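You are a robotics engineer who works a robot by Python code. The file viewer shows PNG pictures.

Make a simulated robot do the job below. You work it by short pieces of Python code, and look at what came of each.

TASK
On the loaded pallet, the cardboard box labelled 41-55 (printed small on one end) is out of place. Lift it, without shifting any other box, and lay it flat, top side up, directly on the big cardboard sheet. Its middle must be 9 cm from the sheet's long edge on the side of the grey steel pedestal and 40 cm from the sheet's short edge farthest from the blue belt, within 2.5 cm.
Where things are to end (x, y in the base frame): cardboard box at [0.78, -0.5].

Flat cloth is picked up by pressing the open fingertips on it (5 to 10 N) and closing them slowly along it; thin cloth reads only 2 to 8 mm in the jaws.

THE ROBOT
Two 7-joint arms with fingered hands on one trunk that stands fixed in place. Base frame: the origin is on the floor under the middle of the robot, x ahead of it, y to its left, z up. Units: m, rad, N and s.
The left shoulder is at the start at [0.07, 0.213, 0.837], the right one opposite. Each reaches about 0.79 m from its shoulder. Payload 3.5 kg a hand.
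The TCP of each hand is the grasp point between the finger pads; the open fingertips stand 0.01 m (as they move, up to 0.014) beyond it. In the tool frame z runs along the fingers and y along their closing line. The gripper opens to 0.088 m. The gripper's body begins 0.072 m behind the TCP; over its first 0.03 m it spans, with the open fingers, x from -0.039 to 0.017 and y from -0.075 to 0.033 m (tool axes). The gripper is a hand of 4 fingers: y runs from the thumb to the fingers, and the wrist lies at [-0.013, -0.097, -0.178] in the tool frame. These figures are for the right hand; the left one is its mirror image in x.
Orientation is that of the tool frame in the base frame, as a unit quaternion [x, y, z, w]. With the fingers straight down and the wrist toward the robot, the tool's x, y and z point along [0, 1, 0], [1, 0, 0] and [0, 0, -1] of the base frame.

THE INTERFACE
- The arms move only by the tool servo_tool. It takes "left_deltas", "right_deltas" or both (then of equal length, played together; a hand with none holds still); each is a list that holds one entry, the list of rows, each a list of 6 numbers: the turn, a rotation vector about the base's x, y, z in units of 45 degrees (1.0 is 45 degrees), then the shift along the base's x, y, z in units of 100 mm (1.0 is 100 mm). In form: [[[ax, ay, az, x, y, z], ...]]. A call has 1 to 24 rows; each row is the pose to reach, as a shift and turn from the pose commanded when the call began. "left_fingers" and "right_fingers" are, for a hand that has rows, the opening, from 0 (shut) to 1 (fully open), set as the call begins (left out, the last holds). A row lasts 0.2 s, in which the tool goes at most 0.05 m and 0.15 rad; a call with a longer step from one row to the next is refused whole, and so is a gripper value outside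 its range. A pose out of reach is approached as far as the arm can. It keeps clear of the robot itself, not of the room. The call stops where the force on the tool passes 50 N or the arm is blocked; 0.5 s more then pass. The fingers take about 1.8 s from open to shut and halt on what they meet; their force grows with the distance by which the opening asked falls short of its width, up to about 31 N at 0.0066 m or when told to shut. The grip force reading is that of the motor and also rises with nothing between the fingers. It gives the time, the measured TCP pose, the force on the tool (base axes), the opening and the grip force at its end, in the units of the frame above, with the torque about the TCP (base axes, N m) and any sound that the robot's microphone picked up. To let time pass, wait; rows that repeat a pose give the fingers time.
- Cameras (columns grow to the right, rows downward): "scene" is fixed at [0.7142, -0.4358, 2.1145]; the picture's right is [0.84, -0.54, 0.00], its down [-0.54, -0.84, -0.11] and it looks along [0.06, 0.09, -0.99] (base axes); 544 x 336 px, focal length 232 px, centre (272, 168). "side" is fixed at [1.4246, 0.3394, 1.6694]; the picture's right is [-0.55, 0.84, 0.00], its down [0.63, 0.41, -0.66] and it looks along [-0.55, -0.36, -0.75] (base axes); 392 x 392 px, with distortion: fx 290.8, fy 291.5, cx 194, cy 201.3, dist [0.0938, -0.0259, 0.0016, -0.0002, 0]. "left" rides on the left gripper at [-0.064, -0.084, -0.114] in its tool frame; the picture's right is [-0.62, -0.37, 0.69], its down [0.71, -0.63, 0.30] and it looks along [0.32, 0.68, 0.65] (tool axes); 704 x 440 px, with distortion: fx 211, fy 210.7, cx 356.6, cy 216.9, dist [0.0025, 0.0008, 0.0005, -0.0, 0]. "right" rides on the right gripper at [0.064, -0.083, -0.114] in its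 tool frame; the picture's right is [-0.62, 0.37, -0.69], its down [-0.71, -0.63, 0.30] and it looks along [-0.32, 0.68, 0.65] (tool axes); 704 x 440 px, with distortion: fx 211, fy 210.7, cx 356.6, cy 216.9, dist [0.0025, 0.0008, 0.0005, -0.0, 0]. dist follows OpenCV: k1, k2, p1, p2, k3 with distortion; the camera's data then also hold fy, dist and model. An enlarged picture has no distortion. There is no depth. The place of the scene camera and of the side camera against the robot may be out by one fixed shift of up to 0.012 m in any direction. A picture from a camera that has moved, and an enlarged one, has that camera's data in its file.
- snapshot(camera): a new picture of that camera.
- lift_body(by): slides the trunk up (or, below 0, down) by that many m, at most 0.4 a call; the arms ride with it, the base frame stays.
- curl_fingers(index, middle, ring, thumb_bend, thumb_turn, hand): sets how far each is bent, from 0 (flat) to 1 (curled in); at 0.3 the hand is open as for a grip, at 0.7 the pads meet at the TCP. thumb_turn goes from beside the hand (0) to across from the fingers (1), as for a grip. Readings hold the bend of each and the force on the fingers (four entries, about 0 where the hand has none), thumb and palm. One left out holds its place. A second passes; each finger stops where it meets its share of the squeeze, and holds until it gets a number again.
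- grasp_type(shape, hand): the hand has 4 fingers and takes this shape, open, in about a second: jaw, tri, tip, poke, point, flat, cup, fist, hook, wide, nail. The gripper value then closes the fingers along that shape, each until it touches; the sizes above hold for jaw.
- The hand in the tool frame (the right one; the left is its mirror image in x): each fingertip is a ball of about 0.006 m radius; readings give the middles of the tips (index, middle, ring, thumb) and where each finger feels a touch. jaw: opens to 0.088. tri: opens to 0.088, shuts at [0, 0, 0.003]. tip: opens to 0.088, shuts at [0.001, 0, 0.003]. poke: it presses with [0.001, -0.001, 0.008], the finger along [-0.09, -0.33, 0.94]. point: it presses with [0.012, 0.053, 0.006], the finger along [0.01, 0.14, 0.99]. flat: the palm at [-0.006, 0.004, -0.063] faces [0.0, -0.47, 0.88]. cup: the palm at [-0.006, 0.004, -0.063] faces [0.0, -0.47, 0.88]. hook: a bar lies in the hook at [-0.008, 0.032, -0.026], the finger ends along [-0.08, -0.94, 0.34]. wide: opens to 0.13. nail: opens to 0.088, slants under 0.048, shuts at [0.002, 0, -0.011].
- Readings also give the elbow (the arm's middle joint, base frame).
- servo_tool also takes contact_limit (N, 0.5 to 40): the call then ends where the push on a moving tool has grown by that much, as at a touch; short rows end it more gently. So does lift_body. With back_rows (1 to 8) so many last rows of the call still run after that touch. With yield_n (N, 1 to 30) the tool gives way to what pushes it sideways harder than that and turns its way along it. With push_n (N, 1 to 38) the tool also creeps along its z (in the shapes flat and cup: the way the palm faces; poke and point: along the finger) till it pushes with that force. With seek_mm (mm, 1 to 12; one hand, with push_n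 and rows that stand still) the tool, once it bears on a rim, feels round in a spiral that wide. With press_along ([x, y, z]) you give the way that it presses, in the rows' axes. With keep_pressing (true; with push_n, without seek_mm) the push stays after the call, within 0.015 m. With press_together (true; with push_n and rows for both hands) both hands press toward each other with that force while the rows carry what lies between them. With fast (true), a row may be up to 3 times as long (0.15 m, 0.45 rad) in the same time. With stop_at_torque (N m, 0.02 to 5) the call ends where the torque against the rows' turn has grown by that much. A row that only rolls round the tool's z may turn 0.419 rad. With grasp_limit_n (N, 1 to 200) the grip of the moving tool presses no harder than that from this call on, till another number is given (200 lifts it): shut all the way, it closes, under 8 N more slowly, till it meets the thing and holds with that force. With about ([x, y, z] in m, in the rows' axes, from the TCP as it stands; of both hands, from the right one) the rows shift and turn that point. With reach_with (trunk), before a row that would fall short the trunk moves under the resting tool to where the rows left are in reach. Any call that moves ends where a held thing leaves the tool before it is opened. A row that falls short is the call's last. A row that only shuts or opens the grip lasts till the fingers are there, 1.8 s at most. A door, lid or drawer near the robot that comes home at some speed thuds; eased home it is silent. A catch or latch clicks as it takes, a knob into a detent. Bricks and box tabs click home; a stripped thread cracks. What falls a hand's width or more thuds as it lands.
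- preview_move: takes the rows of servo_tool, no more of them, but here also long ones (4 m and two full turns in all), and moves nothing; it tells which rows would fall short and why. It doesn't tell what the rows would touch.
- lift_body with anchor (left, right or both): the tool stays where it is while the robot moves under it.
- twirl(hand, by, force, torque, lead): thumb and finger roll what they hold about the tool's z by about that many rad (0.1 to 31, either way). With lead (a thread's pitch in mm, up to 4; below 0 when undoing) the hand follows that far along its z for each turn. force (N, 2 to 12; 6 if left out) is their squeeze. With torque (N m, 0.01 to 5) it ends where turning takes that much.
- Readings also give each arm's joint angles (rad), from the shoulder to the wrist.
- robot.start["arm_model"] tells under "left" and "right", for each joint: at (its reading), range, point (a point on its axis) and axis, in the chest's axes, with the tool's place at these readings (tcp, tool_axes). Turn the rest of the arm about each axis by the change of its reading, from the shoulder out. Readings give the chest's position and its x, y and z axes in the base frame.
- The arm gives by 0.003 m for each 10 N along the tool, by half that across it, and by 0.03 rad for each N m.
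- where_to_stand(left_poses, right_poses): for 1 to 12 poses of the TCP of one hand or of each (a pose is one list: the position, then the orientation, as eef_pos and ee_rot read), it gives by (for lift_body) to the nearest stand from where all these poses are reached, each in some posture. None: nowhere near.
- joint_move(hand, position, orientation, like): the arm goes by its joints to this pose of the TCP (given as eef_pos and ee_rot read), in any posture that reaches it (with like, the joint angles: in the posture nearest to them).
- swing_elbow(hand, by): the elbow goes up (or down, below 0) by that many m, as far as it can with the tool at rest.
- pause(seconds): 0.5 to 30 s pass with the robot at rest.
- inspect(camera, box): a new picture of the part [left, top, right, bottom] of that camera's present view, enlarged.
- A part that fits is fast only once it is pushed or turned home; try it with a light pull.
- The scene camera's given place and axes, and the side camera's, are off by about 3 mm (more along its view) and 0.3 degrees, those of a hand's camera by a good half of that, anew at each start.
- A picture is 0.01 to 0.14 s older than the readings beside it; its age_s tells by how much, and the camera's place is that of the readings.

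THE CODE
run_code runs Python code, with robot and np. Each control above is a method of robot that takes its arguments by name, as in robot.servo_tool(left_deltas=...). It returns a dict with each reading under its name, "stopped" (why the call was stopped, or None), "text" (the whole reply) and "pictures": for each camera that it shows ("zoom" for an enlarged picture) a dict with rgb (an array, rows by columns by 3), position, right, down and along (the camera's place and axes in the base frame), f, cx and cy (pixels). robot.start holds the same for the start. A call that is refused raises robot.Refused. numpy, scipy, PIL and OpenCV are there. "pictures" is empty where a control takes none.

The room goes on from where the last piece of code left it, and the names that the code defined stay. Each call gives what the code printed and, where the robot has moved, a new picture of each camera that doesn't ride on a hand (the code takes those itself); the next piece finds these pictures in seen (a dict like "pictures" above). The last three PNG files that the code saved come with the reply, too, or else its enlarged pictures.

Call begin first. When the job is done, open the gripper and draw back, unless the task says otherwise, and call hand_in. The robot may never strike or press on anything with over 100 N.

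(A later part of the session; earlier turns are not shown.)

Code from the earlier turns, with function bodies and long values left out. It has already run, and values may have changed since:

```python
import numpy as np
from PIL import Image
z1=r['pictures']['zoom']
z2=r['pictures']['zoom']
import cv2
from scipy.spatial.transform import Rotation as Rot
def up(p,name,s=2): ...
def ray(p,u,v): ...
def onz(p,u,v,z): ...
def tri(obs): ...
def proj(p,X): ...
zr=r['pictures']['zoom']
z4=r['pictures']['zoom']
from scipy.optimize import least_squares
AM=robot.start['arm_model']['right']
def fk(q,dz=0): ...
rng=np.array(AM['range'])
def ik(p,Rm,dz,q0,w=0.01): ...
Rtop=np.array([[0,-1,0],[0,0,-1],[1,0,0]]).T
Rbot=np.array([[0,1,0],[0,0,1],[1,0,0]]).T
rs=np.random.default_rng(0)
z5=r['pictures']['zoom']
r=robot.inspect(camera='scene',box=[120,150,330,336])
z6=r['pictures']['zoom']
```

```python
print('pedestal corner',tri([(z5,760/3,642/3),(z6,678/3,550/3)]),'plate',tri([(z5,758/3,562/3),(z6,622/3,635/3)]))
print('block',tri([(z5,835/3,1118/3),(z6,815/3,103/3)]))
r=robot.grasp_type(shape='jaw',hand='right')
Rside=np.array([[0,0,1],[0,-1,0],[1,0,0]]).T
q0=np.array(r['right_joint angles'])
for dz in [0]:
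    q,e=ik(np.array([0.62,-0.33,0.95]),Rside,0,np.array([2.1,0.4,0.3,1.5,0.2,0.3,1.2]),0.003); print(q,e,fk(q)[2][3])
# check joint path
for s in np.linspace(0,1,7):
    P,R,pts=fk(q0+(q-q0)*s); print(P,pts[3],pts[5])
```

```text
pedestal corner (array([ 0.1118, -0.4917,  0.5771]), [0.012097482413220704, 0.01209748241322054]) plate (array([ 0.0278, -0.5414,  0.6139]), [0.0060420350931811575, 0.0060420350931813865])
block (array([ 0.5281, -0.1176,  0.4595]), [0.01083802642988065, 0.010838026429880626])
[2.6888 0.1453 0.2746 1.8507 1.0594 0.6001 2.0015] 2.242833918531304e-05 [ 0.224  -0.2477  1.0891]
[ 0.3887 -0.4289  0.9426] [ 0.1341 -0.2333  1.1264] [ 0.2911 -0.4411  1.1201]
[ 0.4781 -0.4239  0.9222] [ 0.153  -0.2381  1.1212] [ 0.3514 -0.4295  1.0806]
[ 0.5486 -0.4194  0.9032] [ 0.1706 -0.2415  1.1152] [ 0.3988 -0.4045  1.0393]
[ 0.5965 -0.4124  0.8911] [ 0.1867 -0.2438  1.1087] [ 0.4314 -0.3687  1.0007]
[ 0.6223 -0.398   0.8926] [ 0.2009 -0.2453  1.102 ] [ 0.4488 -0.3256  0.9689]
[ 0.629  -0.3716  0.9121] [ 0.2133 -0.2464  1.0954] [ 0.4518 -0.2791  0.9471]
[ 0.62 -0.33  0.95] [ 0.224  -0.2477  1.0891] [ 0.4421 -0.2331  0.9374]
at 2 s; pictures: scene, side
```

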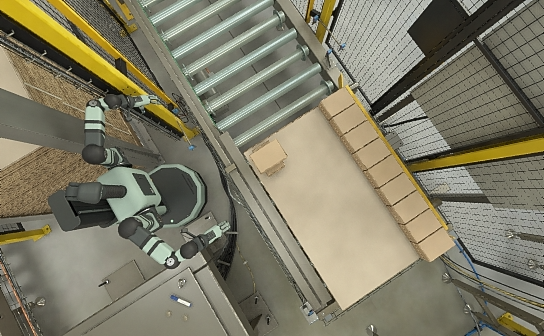

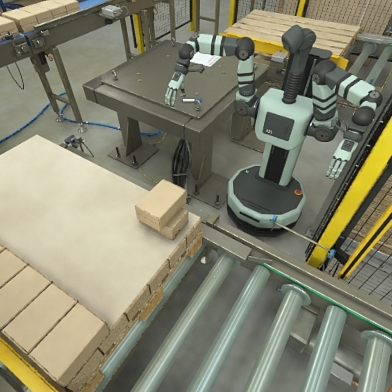

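```python
def quat(R): return Rot.from_matrix(R).as_quat().tolist()
def show(r):
    for k in ['stopped','time','right_eef_pos','right_ee_rot','right_wrist_force','right_ft_torque','right_opening','right_grip_force','right_bend','right_finger forces','right_fingertips','right_joint angles','right_elbow','chest position']:
        print(k,r.get(k))
    for k in r:
        if k not in robot.start: print('*',k,r[k])
P=np.array([0.64,-0.42,0.95])
q,e=ik(P,Rside,0,np.array([2.3,0.5,0.3,1.5,0.2,0.3,1.4]),0.003); print(q,e,fk(q)[2][3])
r=robot.joint_move(hand='right',position=P.tolist(),orientation=quat(Rside),like=q.tolist()); show(r)
def zoom_at(cam,X,half,name=None,s=2):
    base=robot.start['pictures'][cam] if cam in('scene','side') else robot.snapshot(camera=cam)['pictures'][cam]
    u,v=proj(base,X)
    H,W=base['rgb'].shape[:2]
    box=[int(max(0,u-half)),int(max(0,v-half)),int(min(W,u+half)),int(min(H,v+half))]
    z=robot.inspect(camera=cam,box=box)['pictures']['zoom']
    if name: up(z,name,s)
    return z
zs=zoom_at('scene',P-[0.05,0,0],28,'a.png',3)
zd=zoom_at('side',P-[0.05,0,0],33,'b.png',2)
R1=robot.snapshot(camera='right')['pictures']['right']; up(R1,'c.png')
```

```text
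[2.6879 0.3953 0.1579 1.7201 0.7623 0.6981 1.6166] 1.1766188661804036e-05 [ 0.2165 -0.3221  1.0715]
stopped None
time 4.8
right_eef_pos [0.6411, -0.4191, 0.9484]
right_ee_rot [0.708, 0.001, 0.706, -0.001]
right_wrist_force [-0.6, 0.5, 0.6]
right_ft_torque [0.0, -0.01, 0.0]
right_opening 0.082
right_grip_force 0.1
right_bend [0.3, 0.3, 0.3, 0.37, 0.97]
right_finger forces [0.1, 0.0, 0.1, 0.0, 0.0, 0.0]
right_fingertips [[0.0051, 0.0492, 0.0022], [-0.0086, 0.0499, 0.003], [-0.0231, 0.0502, -0.0002], [0.0002, -0.0495, 0.0013]]
right_joint angles [2.697, 0.405, 0.164, 1.723, 0.759, 0.7, 1.599]
right_elbow [0.2142, -0.3213, 1.0733]
chest position [0.0032, -0.0004, 0.8371]
at 5 s; pictures: scene, side, a.png, b.png, c.png
```

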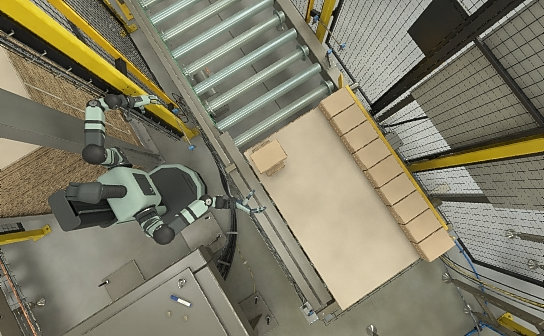

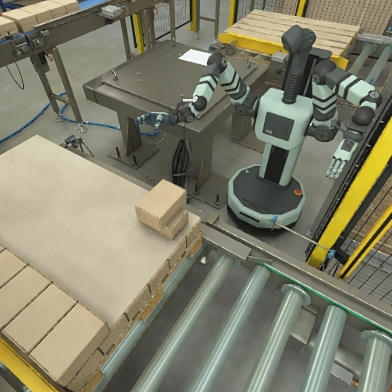

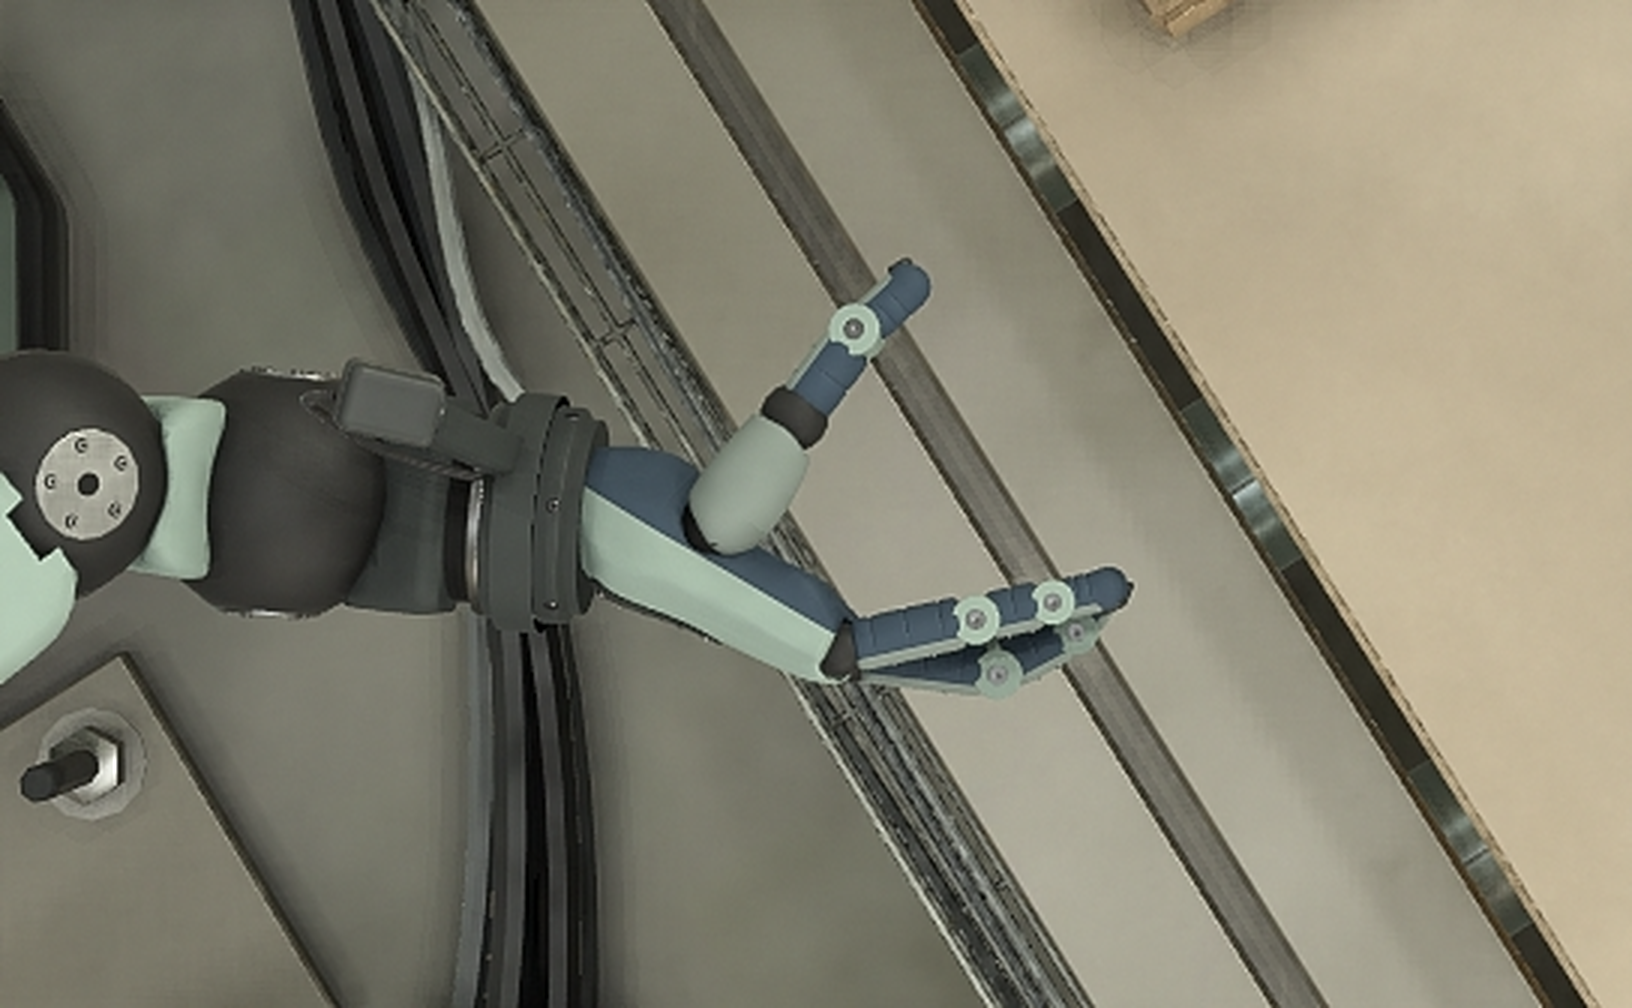

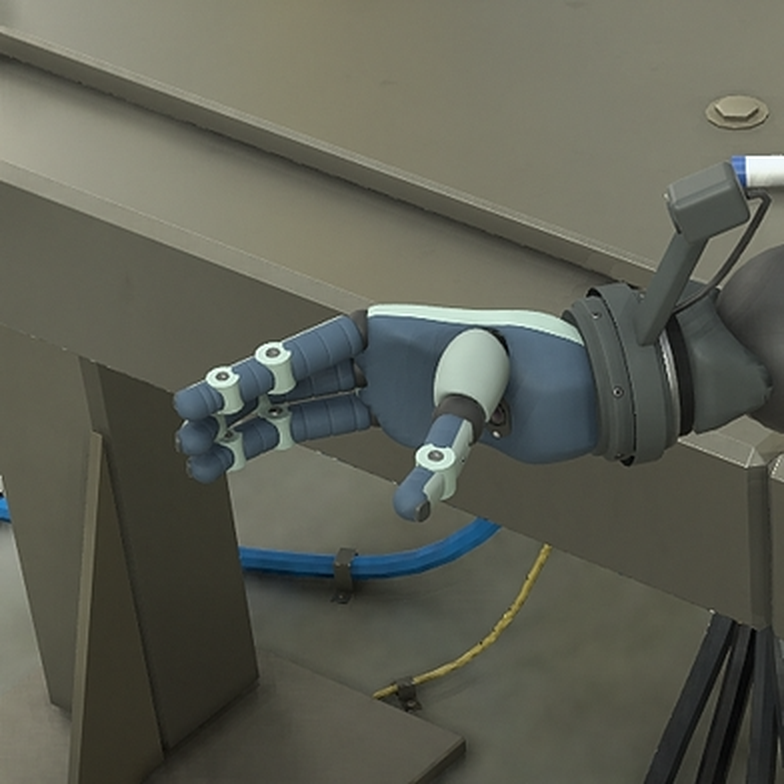

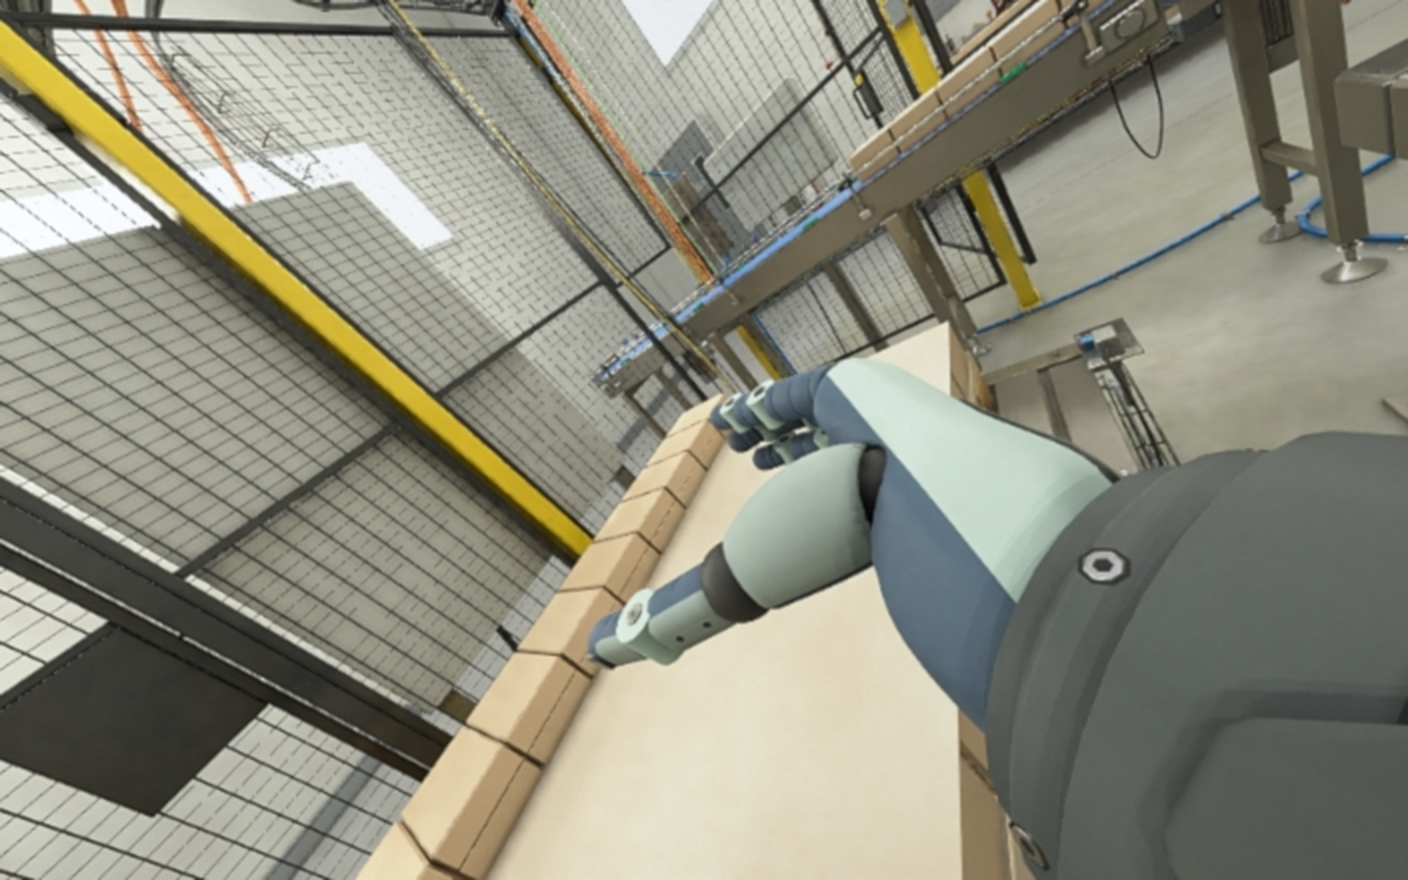

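```python
def profile(r,label=''):
    P=np.array(r['right_eef_pos']);R=Rot.from_quat(r['right_ee_rot']).as_matrix()
    z=zoom_at('scene',P-[0.04,0,0],28)
    S=3000;zz=np.arange(-0.12,0.04,1/S);yy=np.arange(-0.09,0.10,1/S)
    Z,Y=np.meshgrid(zz,yy)
    X=P+Y[...,None]*R[:,1]+Z[...,None]*R[:,2]-z['position']
    u=z['cx']+z['f']*(X@z['right'])/(X@z['along']);v=z['cy']+z['f']*(X@z['down'])/(X@z['along'])
    im=cv2.remap(np.ascontiguousarray(z['rgb']),u.astype(np.float32)-.5,v.astype(np.float32)-.5,cv2.INTER_CUBIC)
    for t in np.arange(-0.12,0.04,0.02):
        c=int((t+0.12)*S);cv2.line(im,(c,0),(c,im.shape[0]),(255,255,0) if abs(t)<1e-6 else (200,200,200),1)
    for t in np.arange(-0.08,0.1,0.02):
        c=int((t+0.09)*S);cv2.line(im,(0,c),(im.shape[1],c),(255,255,0) if abs(t)<1e-6 else (200,200,200),1)
    for t in r['right_fingertips']:
        cv2.circle(im,(int((t[2]+.12)*S),int((t[1]+.09)*S)),18,(255,0,0),1)
    cv2.putText(im,label,(5,20),0,0.6,(255,255,255),2)
    print(label,r['right_opening'],r['right_bend'],r['right_fingertips'])
    return im
ims=[profile(r,'jaw as is')]
r=robot.servo_tool(right_deltas=[[[0]*6]*3],right_fingers=1.0); ims.append(profile(r,'jaw 1'))
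r=robot.servo_tool(right_deltas=[[[0]*6]*3],right_fingers=0.8); ims.append(profile(r,'jaw .8'))
Image.fromarray(np.hstack(ims)).save('a.png')
ims=[]
r=robot.grasp_type(shape='wide',hand='right'); ims.append(profile(r,'wide'))
r=robot.servo_tool(right_deltas=[[[0]*6]*3],right_fingers=0.8); ims.append(profile(r,'wide .8'))
r=robot.servo_tool(right_deltas=[[[0]*6]*3],right_fingers=0.62); ims.append(profile(r,'wide .62'))
Image.fromarray(np.hstack(ims)).save('b.png')
ims=[]
r=robot.curl_fingers(index=0.15,middle=0.15,ring=0.15,thumb_bend=0.45,thumb_turn=1,hand='right'); ims.append(profile(r,'.15/.45'))
r=robot.curl_fingers(index=0.05,middle=0.05,ring=0.05,thumb_bend=0.6,thumb_turn=1,hand='right'); ims.append(profile(r,'.05/.6'))
r=robot.curl_fingers(index=0.4,middle=0.4,ring=0.4,thumb_bend=0.1,thumb_turn=1,hand='right'); ims.append(profile(r,'.4/.1'))
Image.fromarray(np.hstack(ims)).save('c.png')
```

```text
jaw as is 0.082 [0.3, 0.3, 0.3, 0.37, 0.97] [[0.0051, 0.0492, 0.0022], [-0.0086, 0.0499, 0.003], [-0.0231, 0.0502, -0.0002], [0.0002, -0.0495, 0.0013]]
jaw 1 0.082 [0.3, 0.3, 0.3, 0.37, 0.97] [[0.0051, 0.0492, 0.0022], [-0.0086, 0.0499, 0.003], [-0.0231, 0.0502, -0.0002], [0.0002, -0.0495, 0.0013]]
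jaw .8 0.0688 [0.38, 0.38, 0.38, 0.4, 0.98] [[0.0047, 0.0403, 0.0048], [-0.0086, 0.041, 0.0023], [-0.024, 0.0421, 0.0], [0.0, -0.0417, 0.0023]]
wide 0.129 [0.13, 0.16, 0.15, 0.0, 1.0] [[0.0053, 0.0701, -0.0113], [-0.0092, 0.0704, -0.0114], [-0.0235, 0.068, -0.0119], [-0.0002, -0.0698, -0.0121]]
wide .8 0.1016 [0.25, 0.25, 0.24, 0.02, 0.98] [[0.0053, 0.0574, -0.0017], [-0.0089, 0.0581, -0.0002], [-0.0229, 0.058, -0.0034], [0.0004, -0.0582, -0.003]]
wide .62 0.0788 [0.34, 0.33, 0.33, 0.35, 0.98] [[0.0051, 0.043, 0.004], [-0.0086, 0.0466, 0.004], [-0.0226, 0.046, -0.0002], [0.0001, -0.0468, 0.0024]]
.15/.45 0.0853 [0.17, 0.15, 0.15, 0.37, 1.0] [[0.0065, 0.0651, -0.0061], [-0.0087, 0.071, -0.0021], [-0.025, 0.0681, -0.0089], [0.0, -0.035, 0.002]]
.05/.6 0.0798 [0.05, 0.05, 0.04, 0.67, 1.0] [[0.0092, 0.0746, -0.0134], [-0.0085, 0.0826, -0.0109], [-0.027, 0.0776, -0.015], [0.0013, -0.0181, 0.0035]]
.4/.1 0.0942 [0.32, 0.38, 0.34, 0.11, 0.95] [[0.0054, 0.0474, 0.0032], [-0.0086, 0.0413, 0.0048], [-0.0233, 0.0451, 0.0011], [0.0009, -0.0621, -0.0039]]
at 15 s; pictures: scene, side, a.png, b.png, c.png
```

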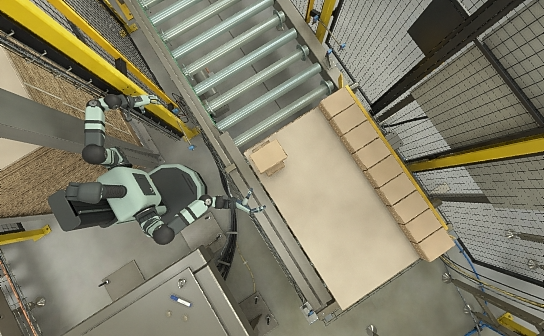

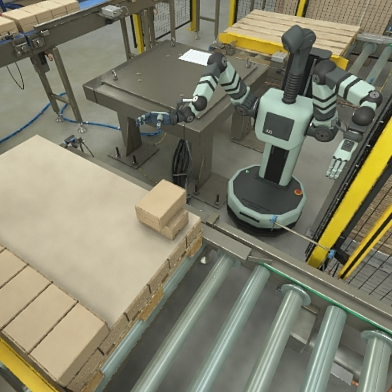

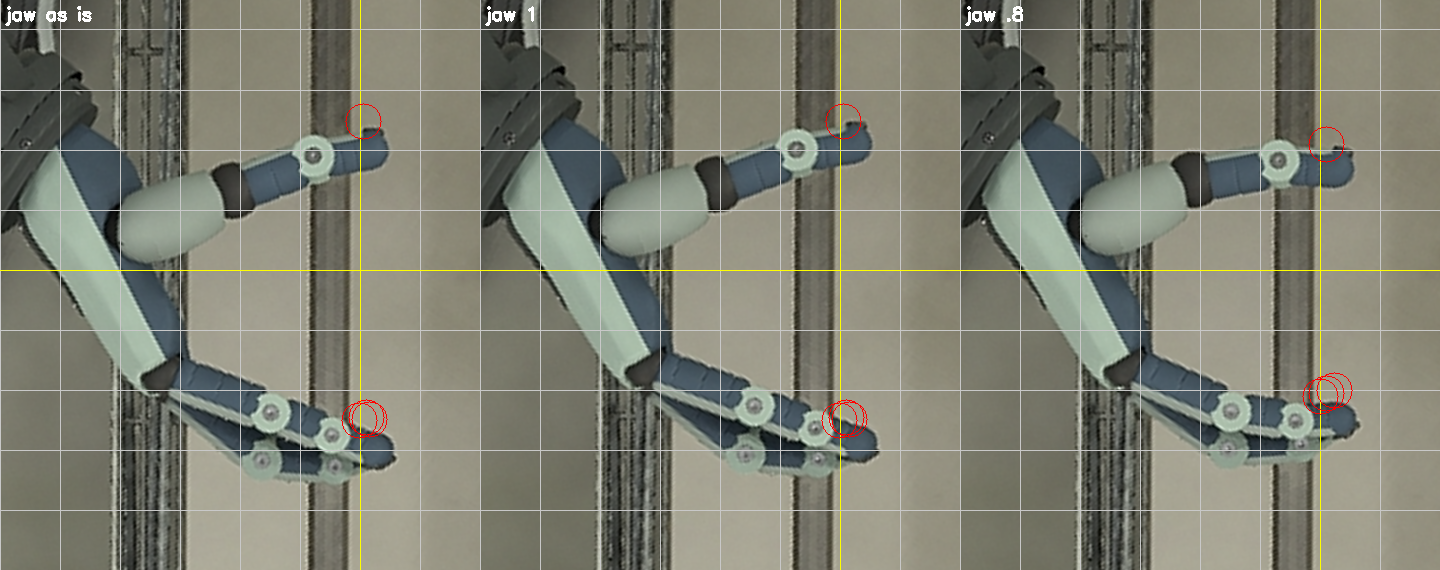

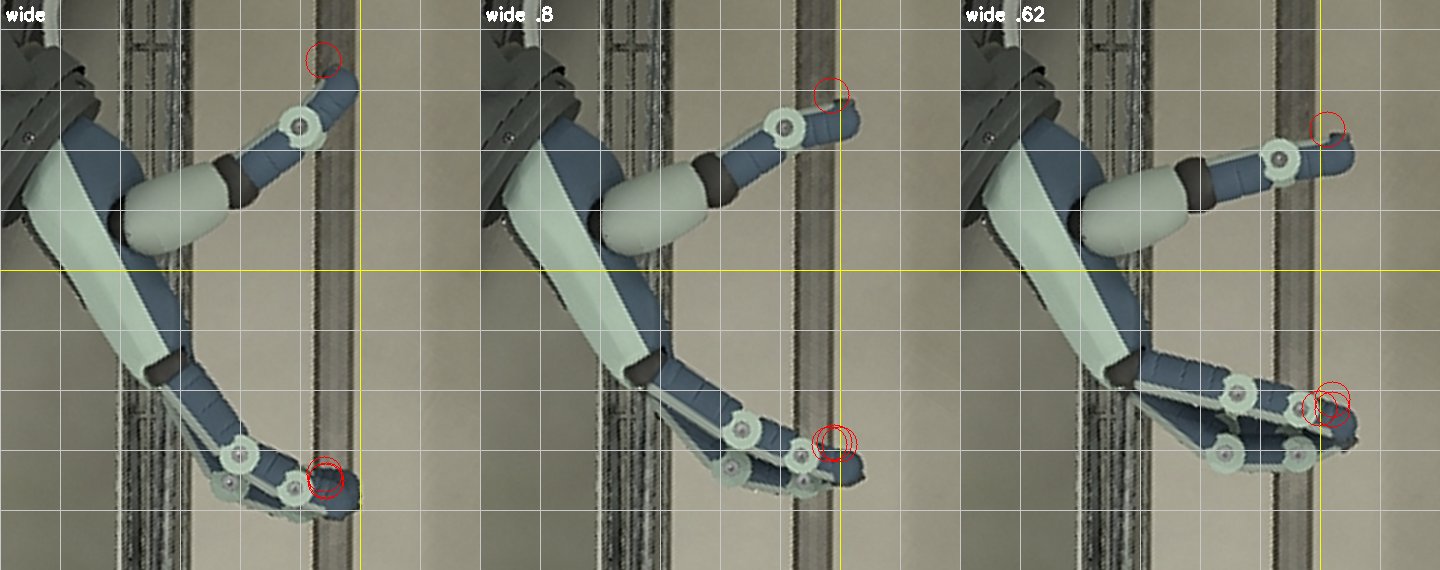

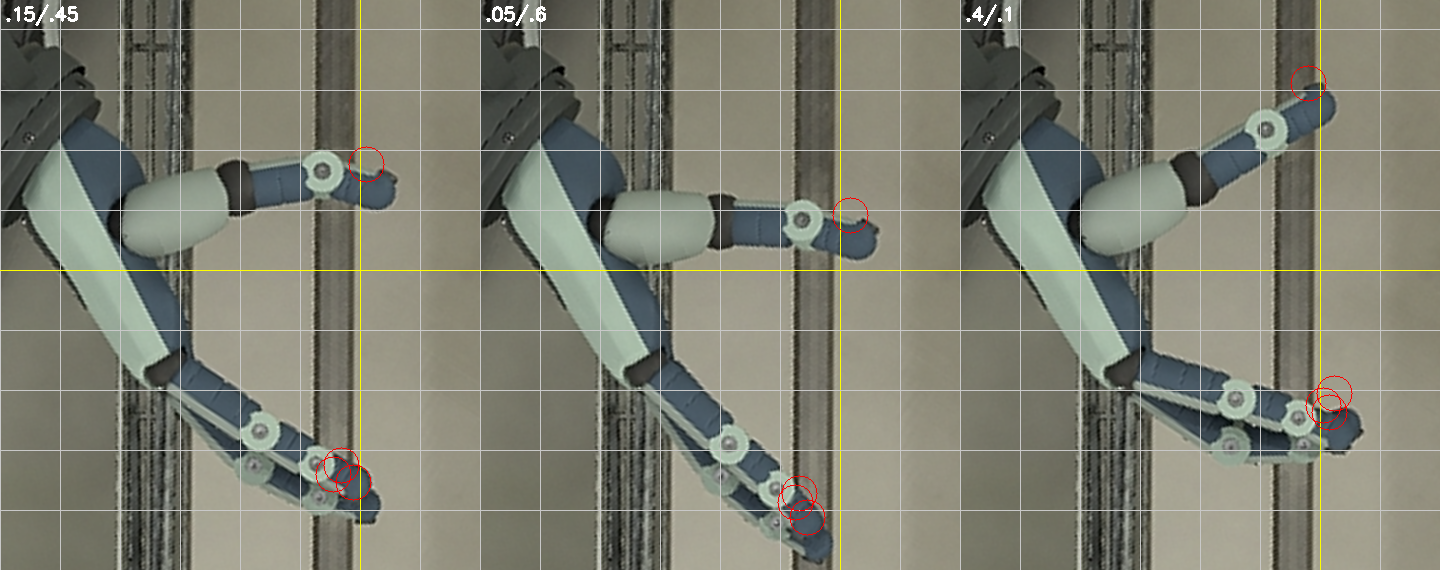

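```python
r=robot.grasp_type(shape='wide',hand='right')
P=np.array([0.63,-0.25,0.80])
q,e=ik(P,Rtop,0,np.array([2.0,0.6,0.9,1.7,0.6,0.3,2.3]),0.003); print(q,e,fk(q)[2][3])
q0=np.array(r['right_joint angles'])
for s in np.linspace(0,1,7):
    Pp,R,pts=fk(q0+(q-q0)*s); print(Pp,pts[3],pts[5])
r=robot.joint_move(hand='right',position=P.tolist(),orientation=quat(Rtop),like=q.tolist()); show(r)
R2=robot.snapshot(camera='right')['pictures']['right']; up(R2,'a.png')
```

```text
[2.3107 0.7813 0.9619 1.865  0.8835 0.3227 2.5801] 5.4029685105942445e-06 [ 0.2491 -0.4037  0.9781]
[ 0.6387 -0.4195  0.954 ] [ 0.2133 -0.3241  1.0725] [ 0.4604 -0.3233  0.9409]
[ 0.6492 -0.3864  0.9106] [ 0.2247 -0.3378  1.0581] [ 0.4653 -0.3013  0.9213]
[ 0.6534 -0.3538  0.8745] [ 0.2339 -0.3513  1.0429] [ 0.4666 -0.2814  0.9071]
[ 0.6525 -0.323   0.8457] [ 0.2411 -0.3646  1.0271] [ 0.4654 -0.2645  0.8981]
[ 0.6477 -0.2949  0.824 ] [ 0.246  -0.3778  1.0109] [ 0.4622 -0.2512  0.8938]
[ 0.6399 -0.2704  0.809 ] [ 0.2487 -0.3908  0.9945] [ 0.4577 -0.242   0.8936]
[ 0.63 -0.25  0.8 ] [ 0.2491 -0.4037  0.9781] [ 0.4521 -0.2374  0.8969]
stopped None
time 17.6
right_eef_pos [0.6288, -0.2491, 0.7995]
right_ee_rot [-0.499, 0.5, -0.5, 0.502]
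right_wrist_force [-0.4, 0.1, 0.3]
right_ft_torque [-0.02, -0.01, -0.01]
right_opening 0.1295
right_grip_force 0.0
right_bend [0.13, 0.15, 0.12, 0.0, 1.0]
right_finger forces [0.1, 0.0, 0.0, 0.0, 0.1, 0.0]
right_fingertips [[0.0051, 0.0704, -0.0127], [-0.0092, 0.071, -0.0116], [-0.0232, 0.0713, -0.014], [0.0009, -0.0701, -0.0133]]
right_joint angles [2.334, 0.775, 0.937, 1.874, 0.869, 0.319, 2.594]
right_elbow [0.2439, -0.4023, 0.982]
chest position [0.0016, -0.0008, 0.8373]
at 18 s; pictures: scene, side, a.png
```

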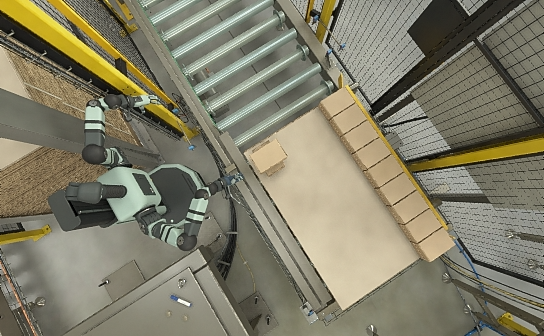

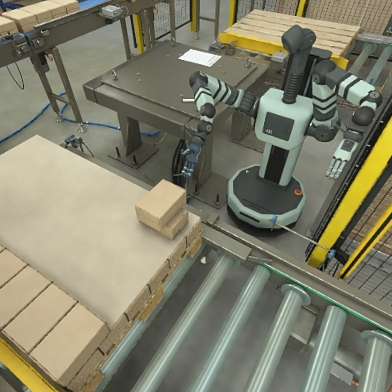

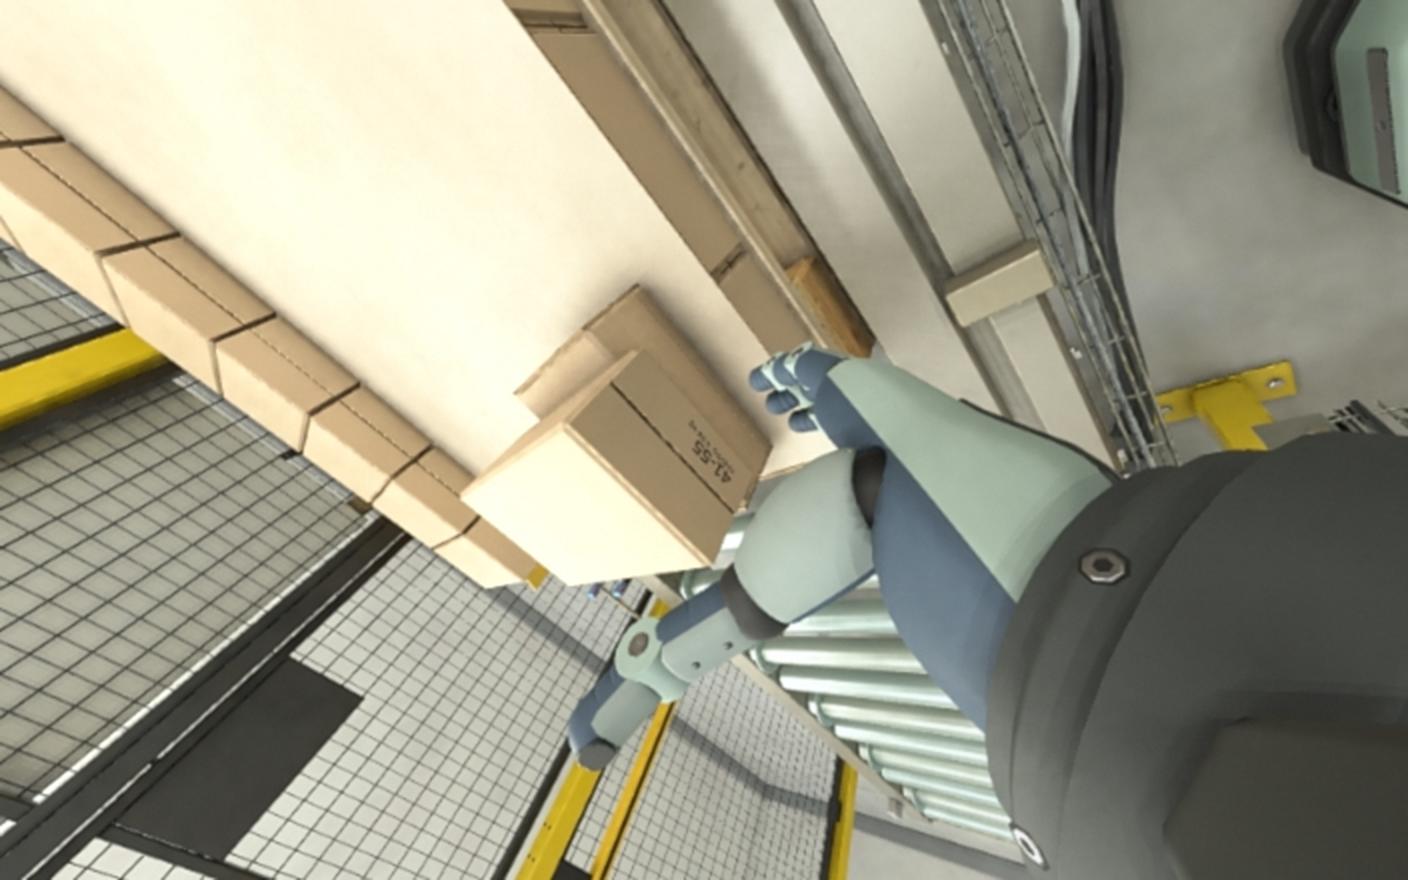

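```python
def cur():
    return np.array(last['right_eef_pos']),Rot.from_quat(last['right_ee_rot']).as_matrix()
last=r
cmdP=P.copy(); cmdR=Rtop.copy().astype(float)
def move(P,R=None,step=0.02,astep=0.08,hold=0,nmin=1,**kw):
    global last,cmdP,cmdR
    if R is None: R=cmdR
    P=np.array(P,float)
    d=P-cmdP; rv=Rot.from_matrix(R@cmdR.T).as_rotvec()
    n=max(nmin,int(np.ceil(max(np.linalg.norm(d)/step,np.linalg.norm(rv)/astep))))
    assert n+hold<=24,n
    rows=[np.r_[rv*(i/n)/(np.pi/4),d*(i/n)*10].tolist() for i in range(1,n+1)]
    rows+= [rows[-1]]*hold
    last=robot.servo_tool(right_deltas=[rows],**kw)
    if last['stopped']:
        print('STOPPED',last['stopped']); cmdP,cmdR=cur()
    else: cmdP,cmdR=P.copy(),np.array(R,float)
    return last
za=robot.inspect(camera='right',box=[220,130,400,305])['pictures']['zoom']; up(za,'a.png')
r=move([0.62,-0.31,0.70]); show(r)
zb=zoom_at('right',[0.76,-0.23,0.68],105,'b.png')
```

```text
stopped None
time 19.3
right_eef_pos [0.6184, -0.3079, 0.7008]
right_ee_rot [-0.5, 0.499, -0.5, 0.501]
right_wrist_force [-0.6, -1.0, 0.5]
right_ft_torque [0.02, 0.0, -0.01]
right_opening 0.1295
right_grip_force 0.0
right_bend [0.13, 0.15, 0.12, 0.0, 1.0]
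right_finger forces [0.0, 0.0, 0.1, 0.1, 0.0, 0.0]
right_fingertips [[0.0051, 0.0704, -0.0127], [-0.0092, 0.071, -0.0116], [-0.0232, 0.0713, -0.014], [0.0009, -0.0701, -0.0133]]
right_joint angles [2.176, 0.986, 0.789, 1.925, 0.576, 0.48, 2.323]
right_elbow [0.2314, -0.4467, 0.9228]
chest position [0.0015, -0.0009, 0.8373]
* right joints allow a turn about the tool's z of [1.396, -1.92]
at 19 s; pictures: scene, side, a.png, b.png
```

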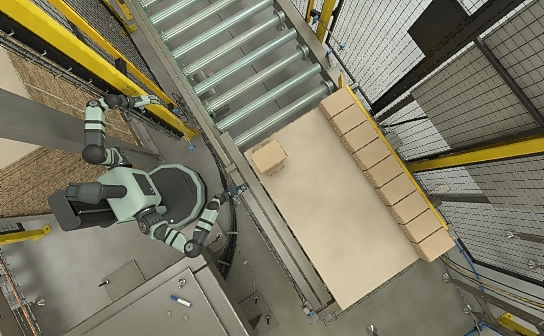

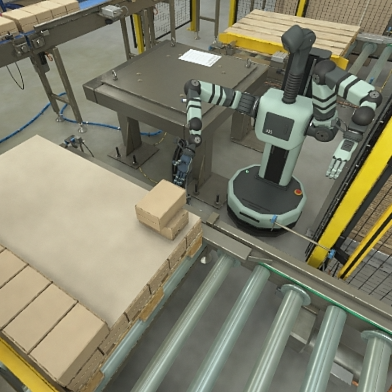

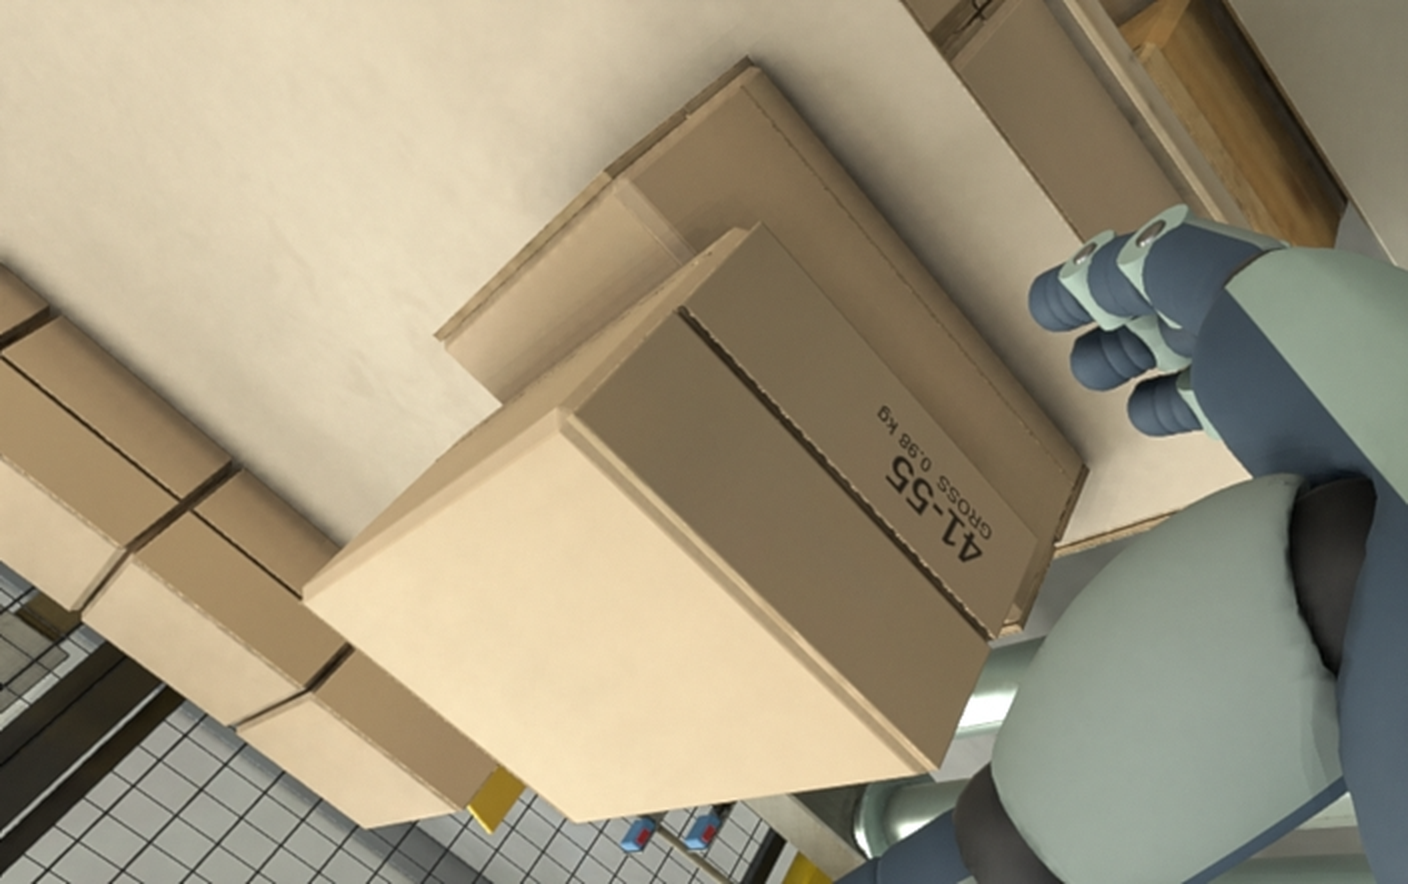

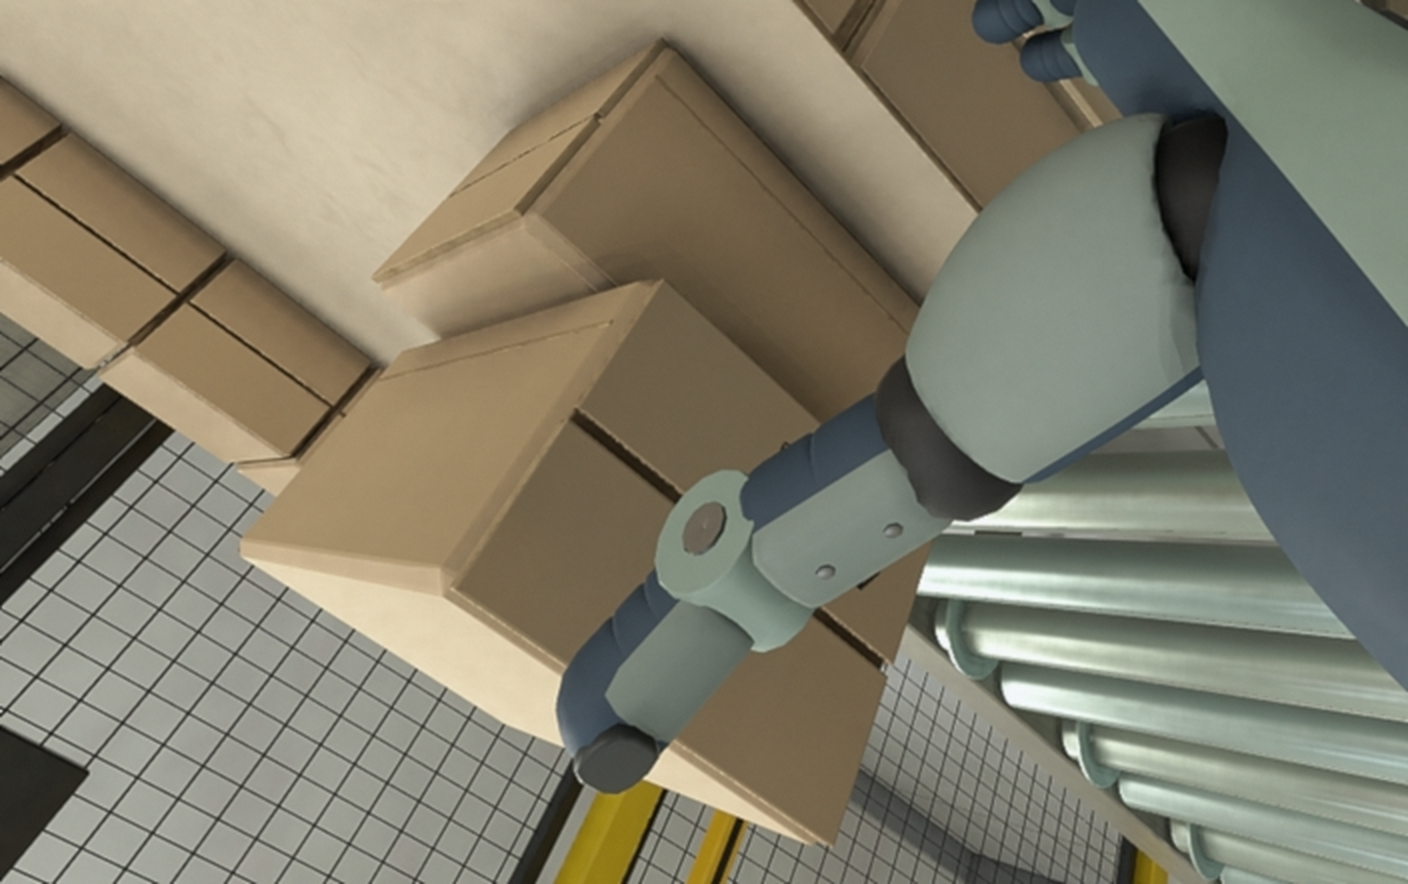

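```python
def T(*obs): 
    X,e=tri([(p,u/2,v/2) for p,u,v in obs]); return X,np.round(e,4)
print('top NR',T((za,572,413),(zb,457,590),(zr,836,505)))
print('top NL',T((za,938,768),(zb,832,846),(zr,528,124)))
print('bot NR',T((za,762,221),(zb,663,279),(zr,704,645)))
print('bot NL',T((za,1037,541),(zr,423,330)))
print('top FR',T((za,303,597),(zb,241,552),(zr,1073,360)))
print('top FL',T((za,577,822),(zr,866,65)))
print('seam R',T((za,680,311),(zb,574,412),(zr,757,579)))
print('seam L',T((za,995,640),(zb,888,668),(zr,474,236)))
print('low bot NR',T((za,749,56),(zb,664,39),(zr,713,800)))
print('low bot NL',T((za,1089,468),(zr,335,381)))
print('low top FR',T((za,434,336),(zb,372,279),(zr,966,585)))
print('low top NR',T((za,608,176),(zb,522,213),(zr,812,693)))
for zz in (0.585,0.59): print('edge',onz(za,900/2,0,zz),onz(za,1080/2,240/2,zz),onz(zb,790/2,0,zz),onz(zb,978/2,212/2,zz),onz(za,1060/2,545/2,zz),onz(za,1170/2,510/2,zz))
```

```text
top NR (array([ 0.716 , -0.2916,  0.7548]), array([0.0008, 0.0012, 0.0009]))
top NL (array([ 0.7167, -0.1655,  0.7535]), array([0.0015, 0.0006, 0.0009]))
bot NR (array([ 0.7171, -0.2905,  0.6707]), array([0.0013, 0.0005, 0.0015]))
bot NL (array([ 0.7267, -0.1597,  0.6603]), array([0.0004, 0.0004]))
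top FR (array([ 0.9048, -0.2908,  0.7552]), array([0.0014, 0.0003, 0.0018]))
top FL (array([ 0.9102, -0.1656,  0.7536]), array([0.0011, 0.0011]))
seam R (array([ 0.7168, -0.29  ,  0.7117]), array([0.0011, 0.0005, 0.0015]))
seam L (array([ 0.7159, -0.1664,  0.7117]), array([0.001 , 0.0003, 0.0007]))
low bot NR (array([ 0.7519, -0.3265,  0.5855]), array([0.0014, 0.0007, 0.0019]))
low bot NL (array([ 0.7629, -0.1235,  0.5719]), array([0.001, 0.001]))
low top FR (array([ 0.8736, -0.3262,  0.6694]), array([0.0014, 0.0009, 0.0021]))
low top NR (array([ 0.7508, -0.3246,  0.6679]), array([0.002 , 0.0006, 0.0022]))
edge [ 0.6941 -0.3104  0.585 ] [ 0.6939 -0.2166  0.585 ] [ 0.6926 -0.3167  0.585 ] [ 0.691  -0.2167  0.585 ] [ 0.79   -0.1014  0.585 ] [ 0.7336 -0.102   0.585 ]
edge [ 0.6911 -0.3104  0.59  ] [ 0.6909 -0.2182  0.59  ] [ 0.6878 -0.3181  0.59  ] [ 0.6863 -0.2207  0.59  ] [ 0.7854 -0.105   0.59  ] [ 0.73   -0.1055  0.59  ]
at 19 s; pictures: none, as the robot has not moved
```

```python
th=np.radians(5)
Rg=Rot.from_rotvec([0,-th,0]).as_matrix()@Rtop
print(Rg)
r=move([0.68,-0.245,0.7125],Rg,right_fingers=0.92,hold=3); show(r)
rows=[[0,0,0,*((np.array(p)-cmdP)*10)] for p in [[0.732,-0.245,0.7125],[0.732,-0.245,0.74],[0.70,-0.38,0.74],[0.672,-0.5185,0.74],[0.672,-0.5185,0.68],[0.672,-0.5185,0.625],[0.72,-0.5185,0.625]]]
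print(robot.preview_move(right_deltas=[rows])['text'])
zc=zoom_at('right',[0.72,-0.23,0.70],120,'a.png')
zd=zoom_at('side',[0.72,-0.23,0.70],33,'b.png')
```

```text
[[ 0.      0.0872  0.9962]
 [-1.      0.      0.    ]
 [ 0.     -0.9962  0.0872]]
stopped None
time 21.0
right_eef_pos [0.6784, -0.2469, 0.7137]
right_ee_rot [-0.479, 0.476, -0.521, 0.522]
right_wrist_force [0.4, 0.0, 0.3]
right_ft_torque [0.0, -0.01, 0.02]
right_opening 0.1191
right_grip_force 0.1
right_bend [0.18, 0.19, 0.17, 0.0, 1.0]
right_finger forces [0.0, 0.0, 0.0, 0.0, 0.0, 0.0]
right_fingertips [[0.0047, 0.0647, -0.0081], [-0.0088, 0.0657, -0.0064], [-0.0227, 0.0664, -0.0091], [0.0001, -0.0649, -0.0088]]
right_joint angles [2.053, 0.717, 0.866, 1.724, 0.534, 0.527, 2.433]
right_elbow [0.289, -0.3889, 0.9305]
chest position [0.0018, -0.0008, 0.8373]
* left_mean force [0.1, -0.27, 0.07]
* right_mean force [0.47, 0.3, -0.04]
* right joints allow a turn about the tool's z of [1.571, -2.094]
every row is in reach
right fingertips at the last pose, as now bent (base frame): [[0.718, -0.524, 0.56], [0.719, -0.51, 0.559], [0.716, -0.496, 0.558], [0.706, -0.519, 0.69]]
at 21 s; pictures: scene, side, a.png, b.png
```

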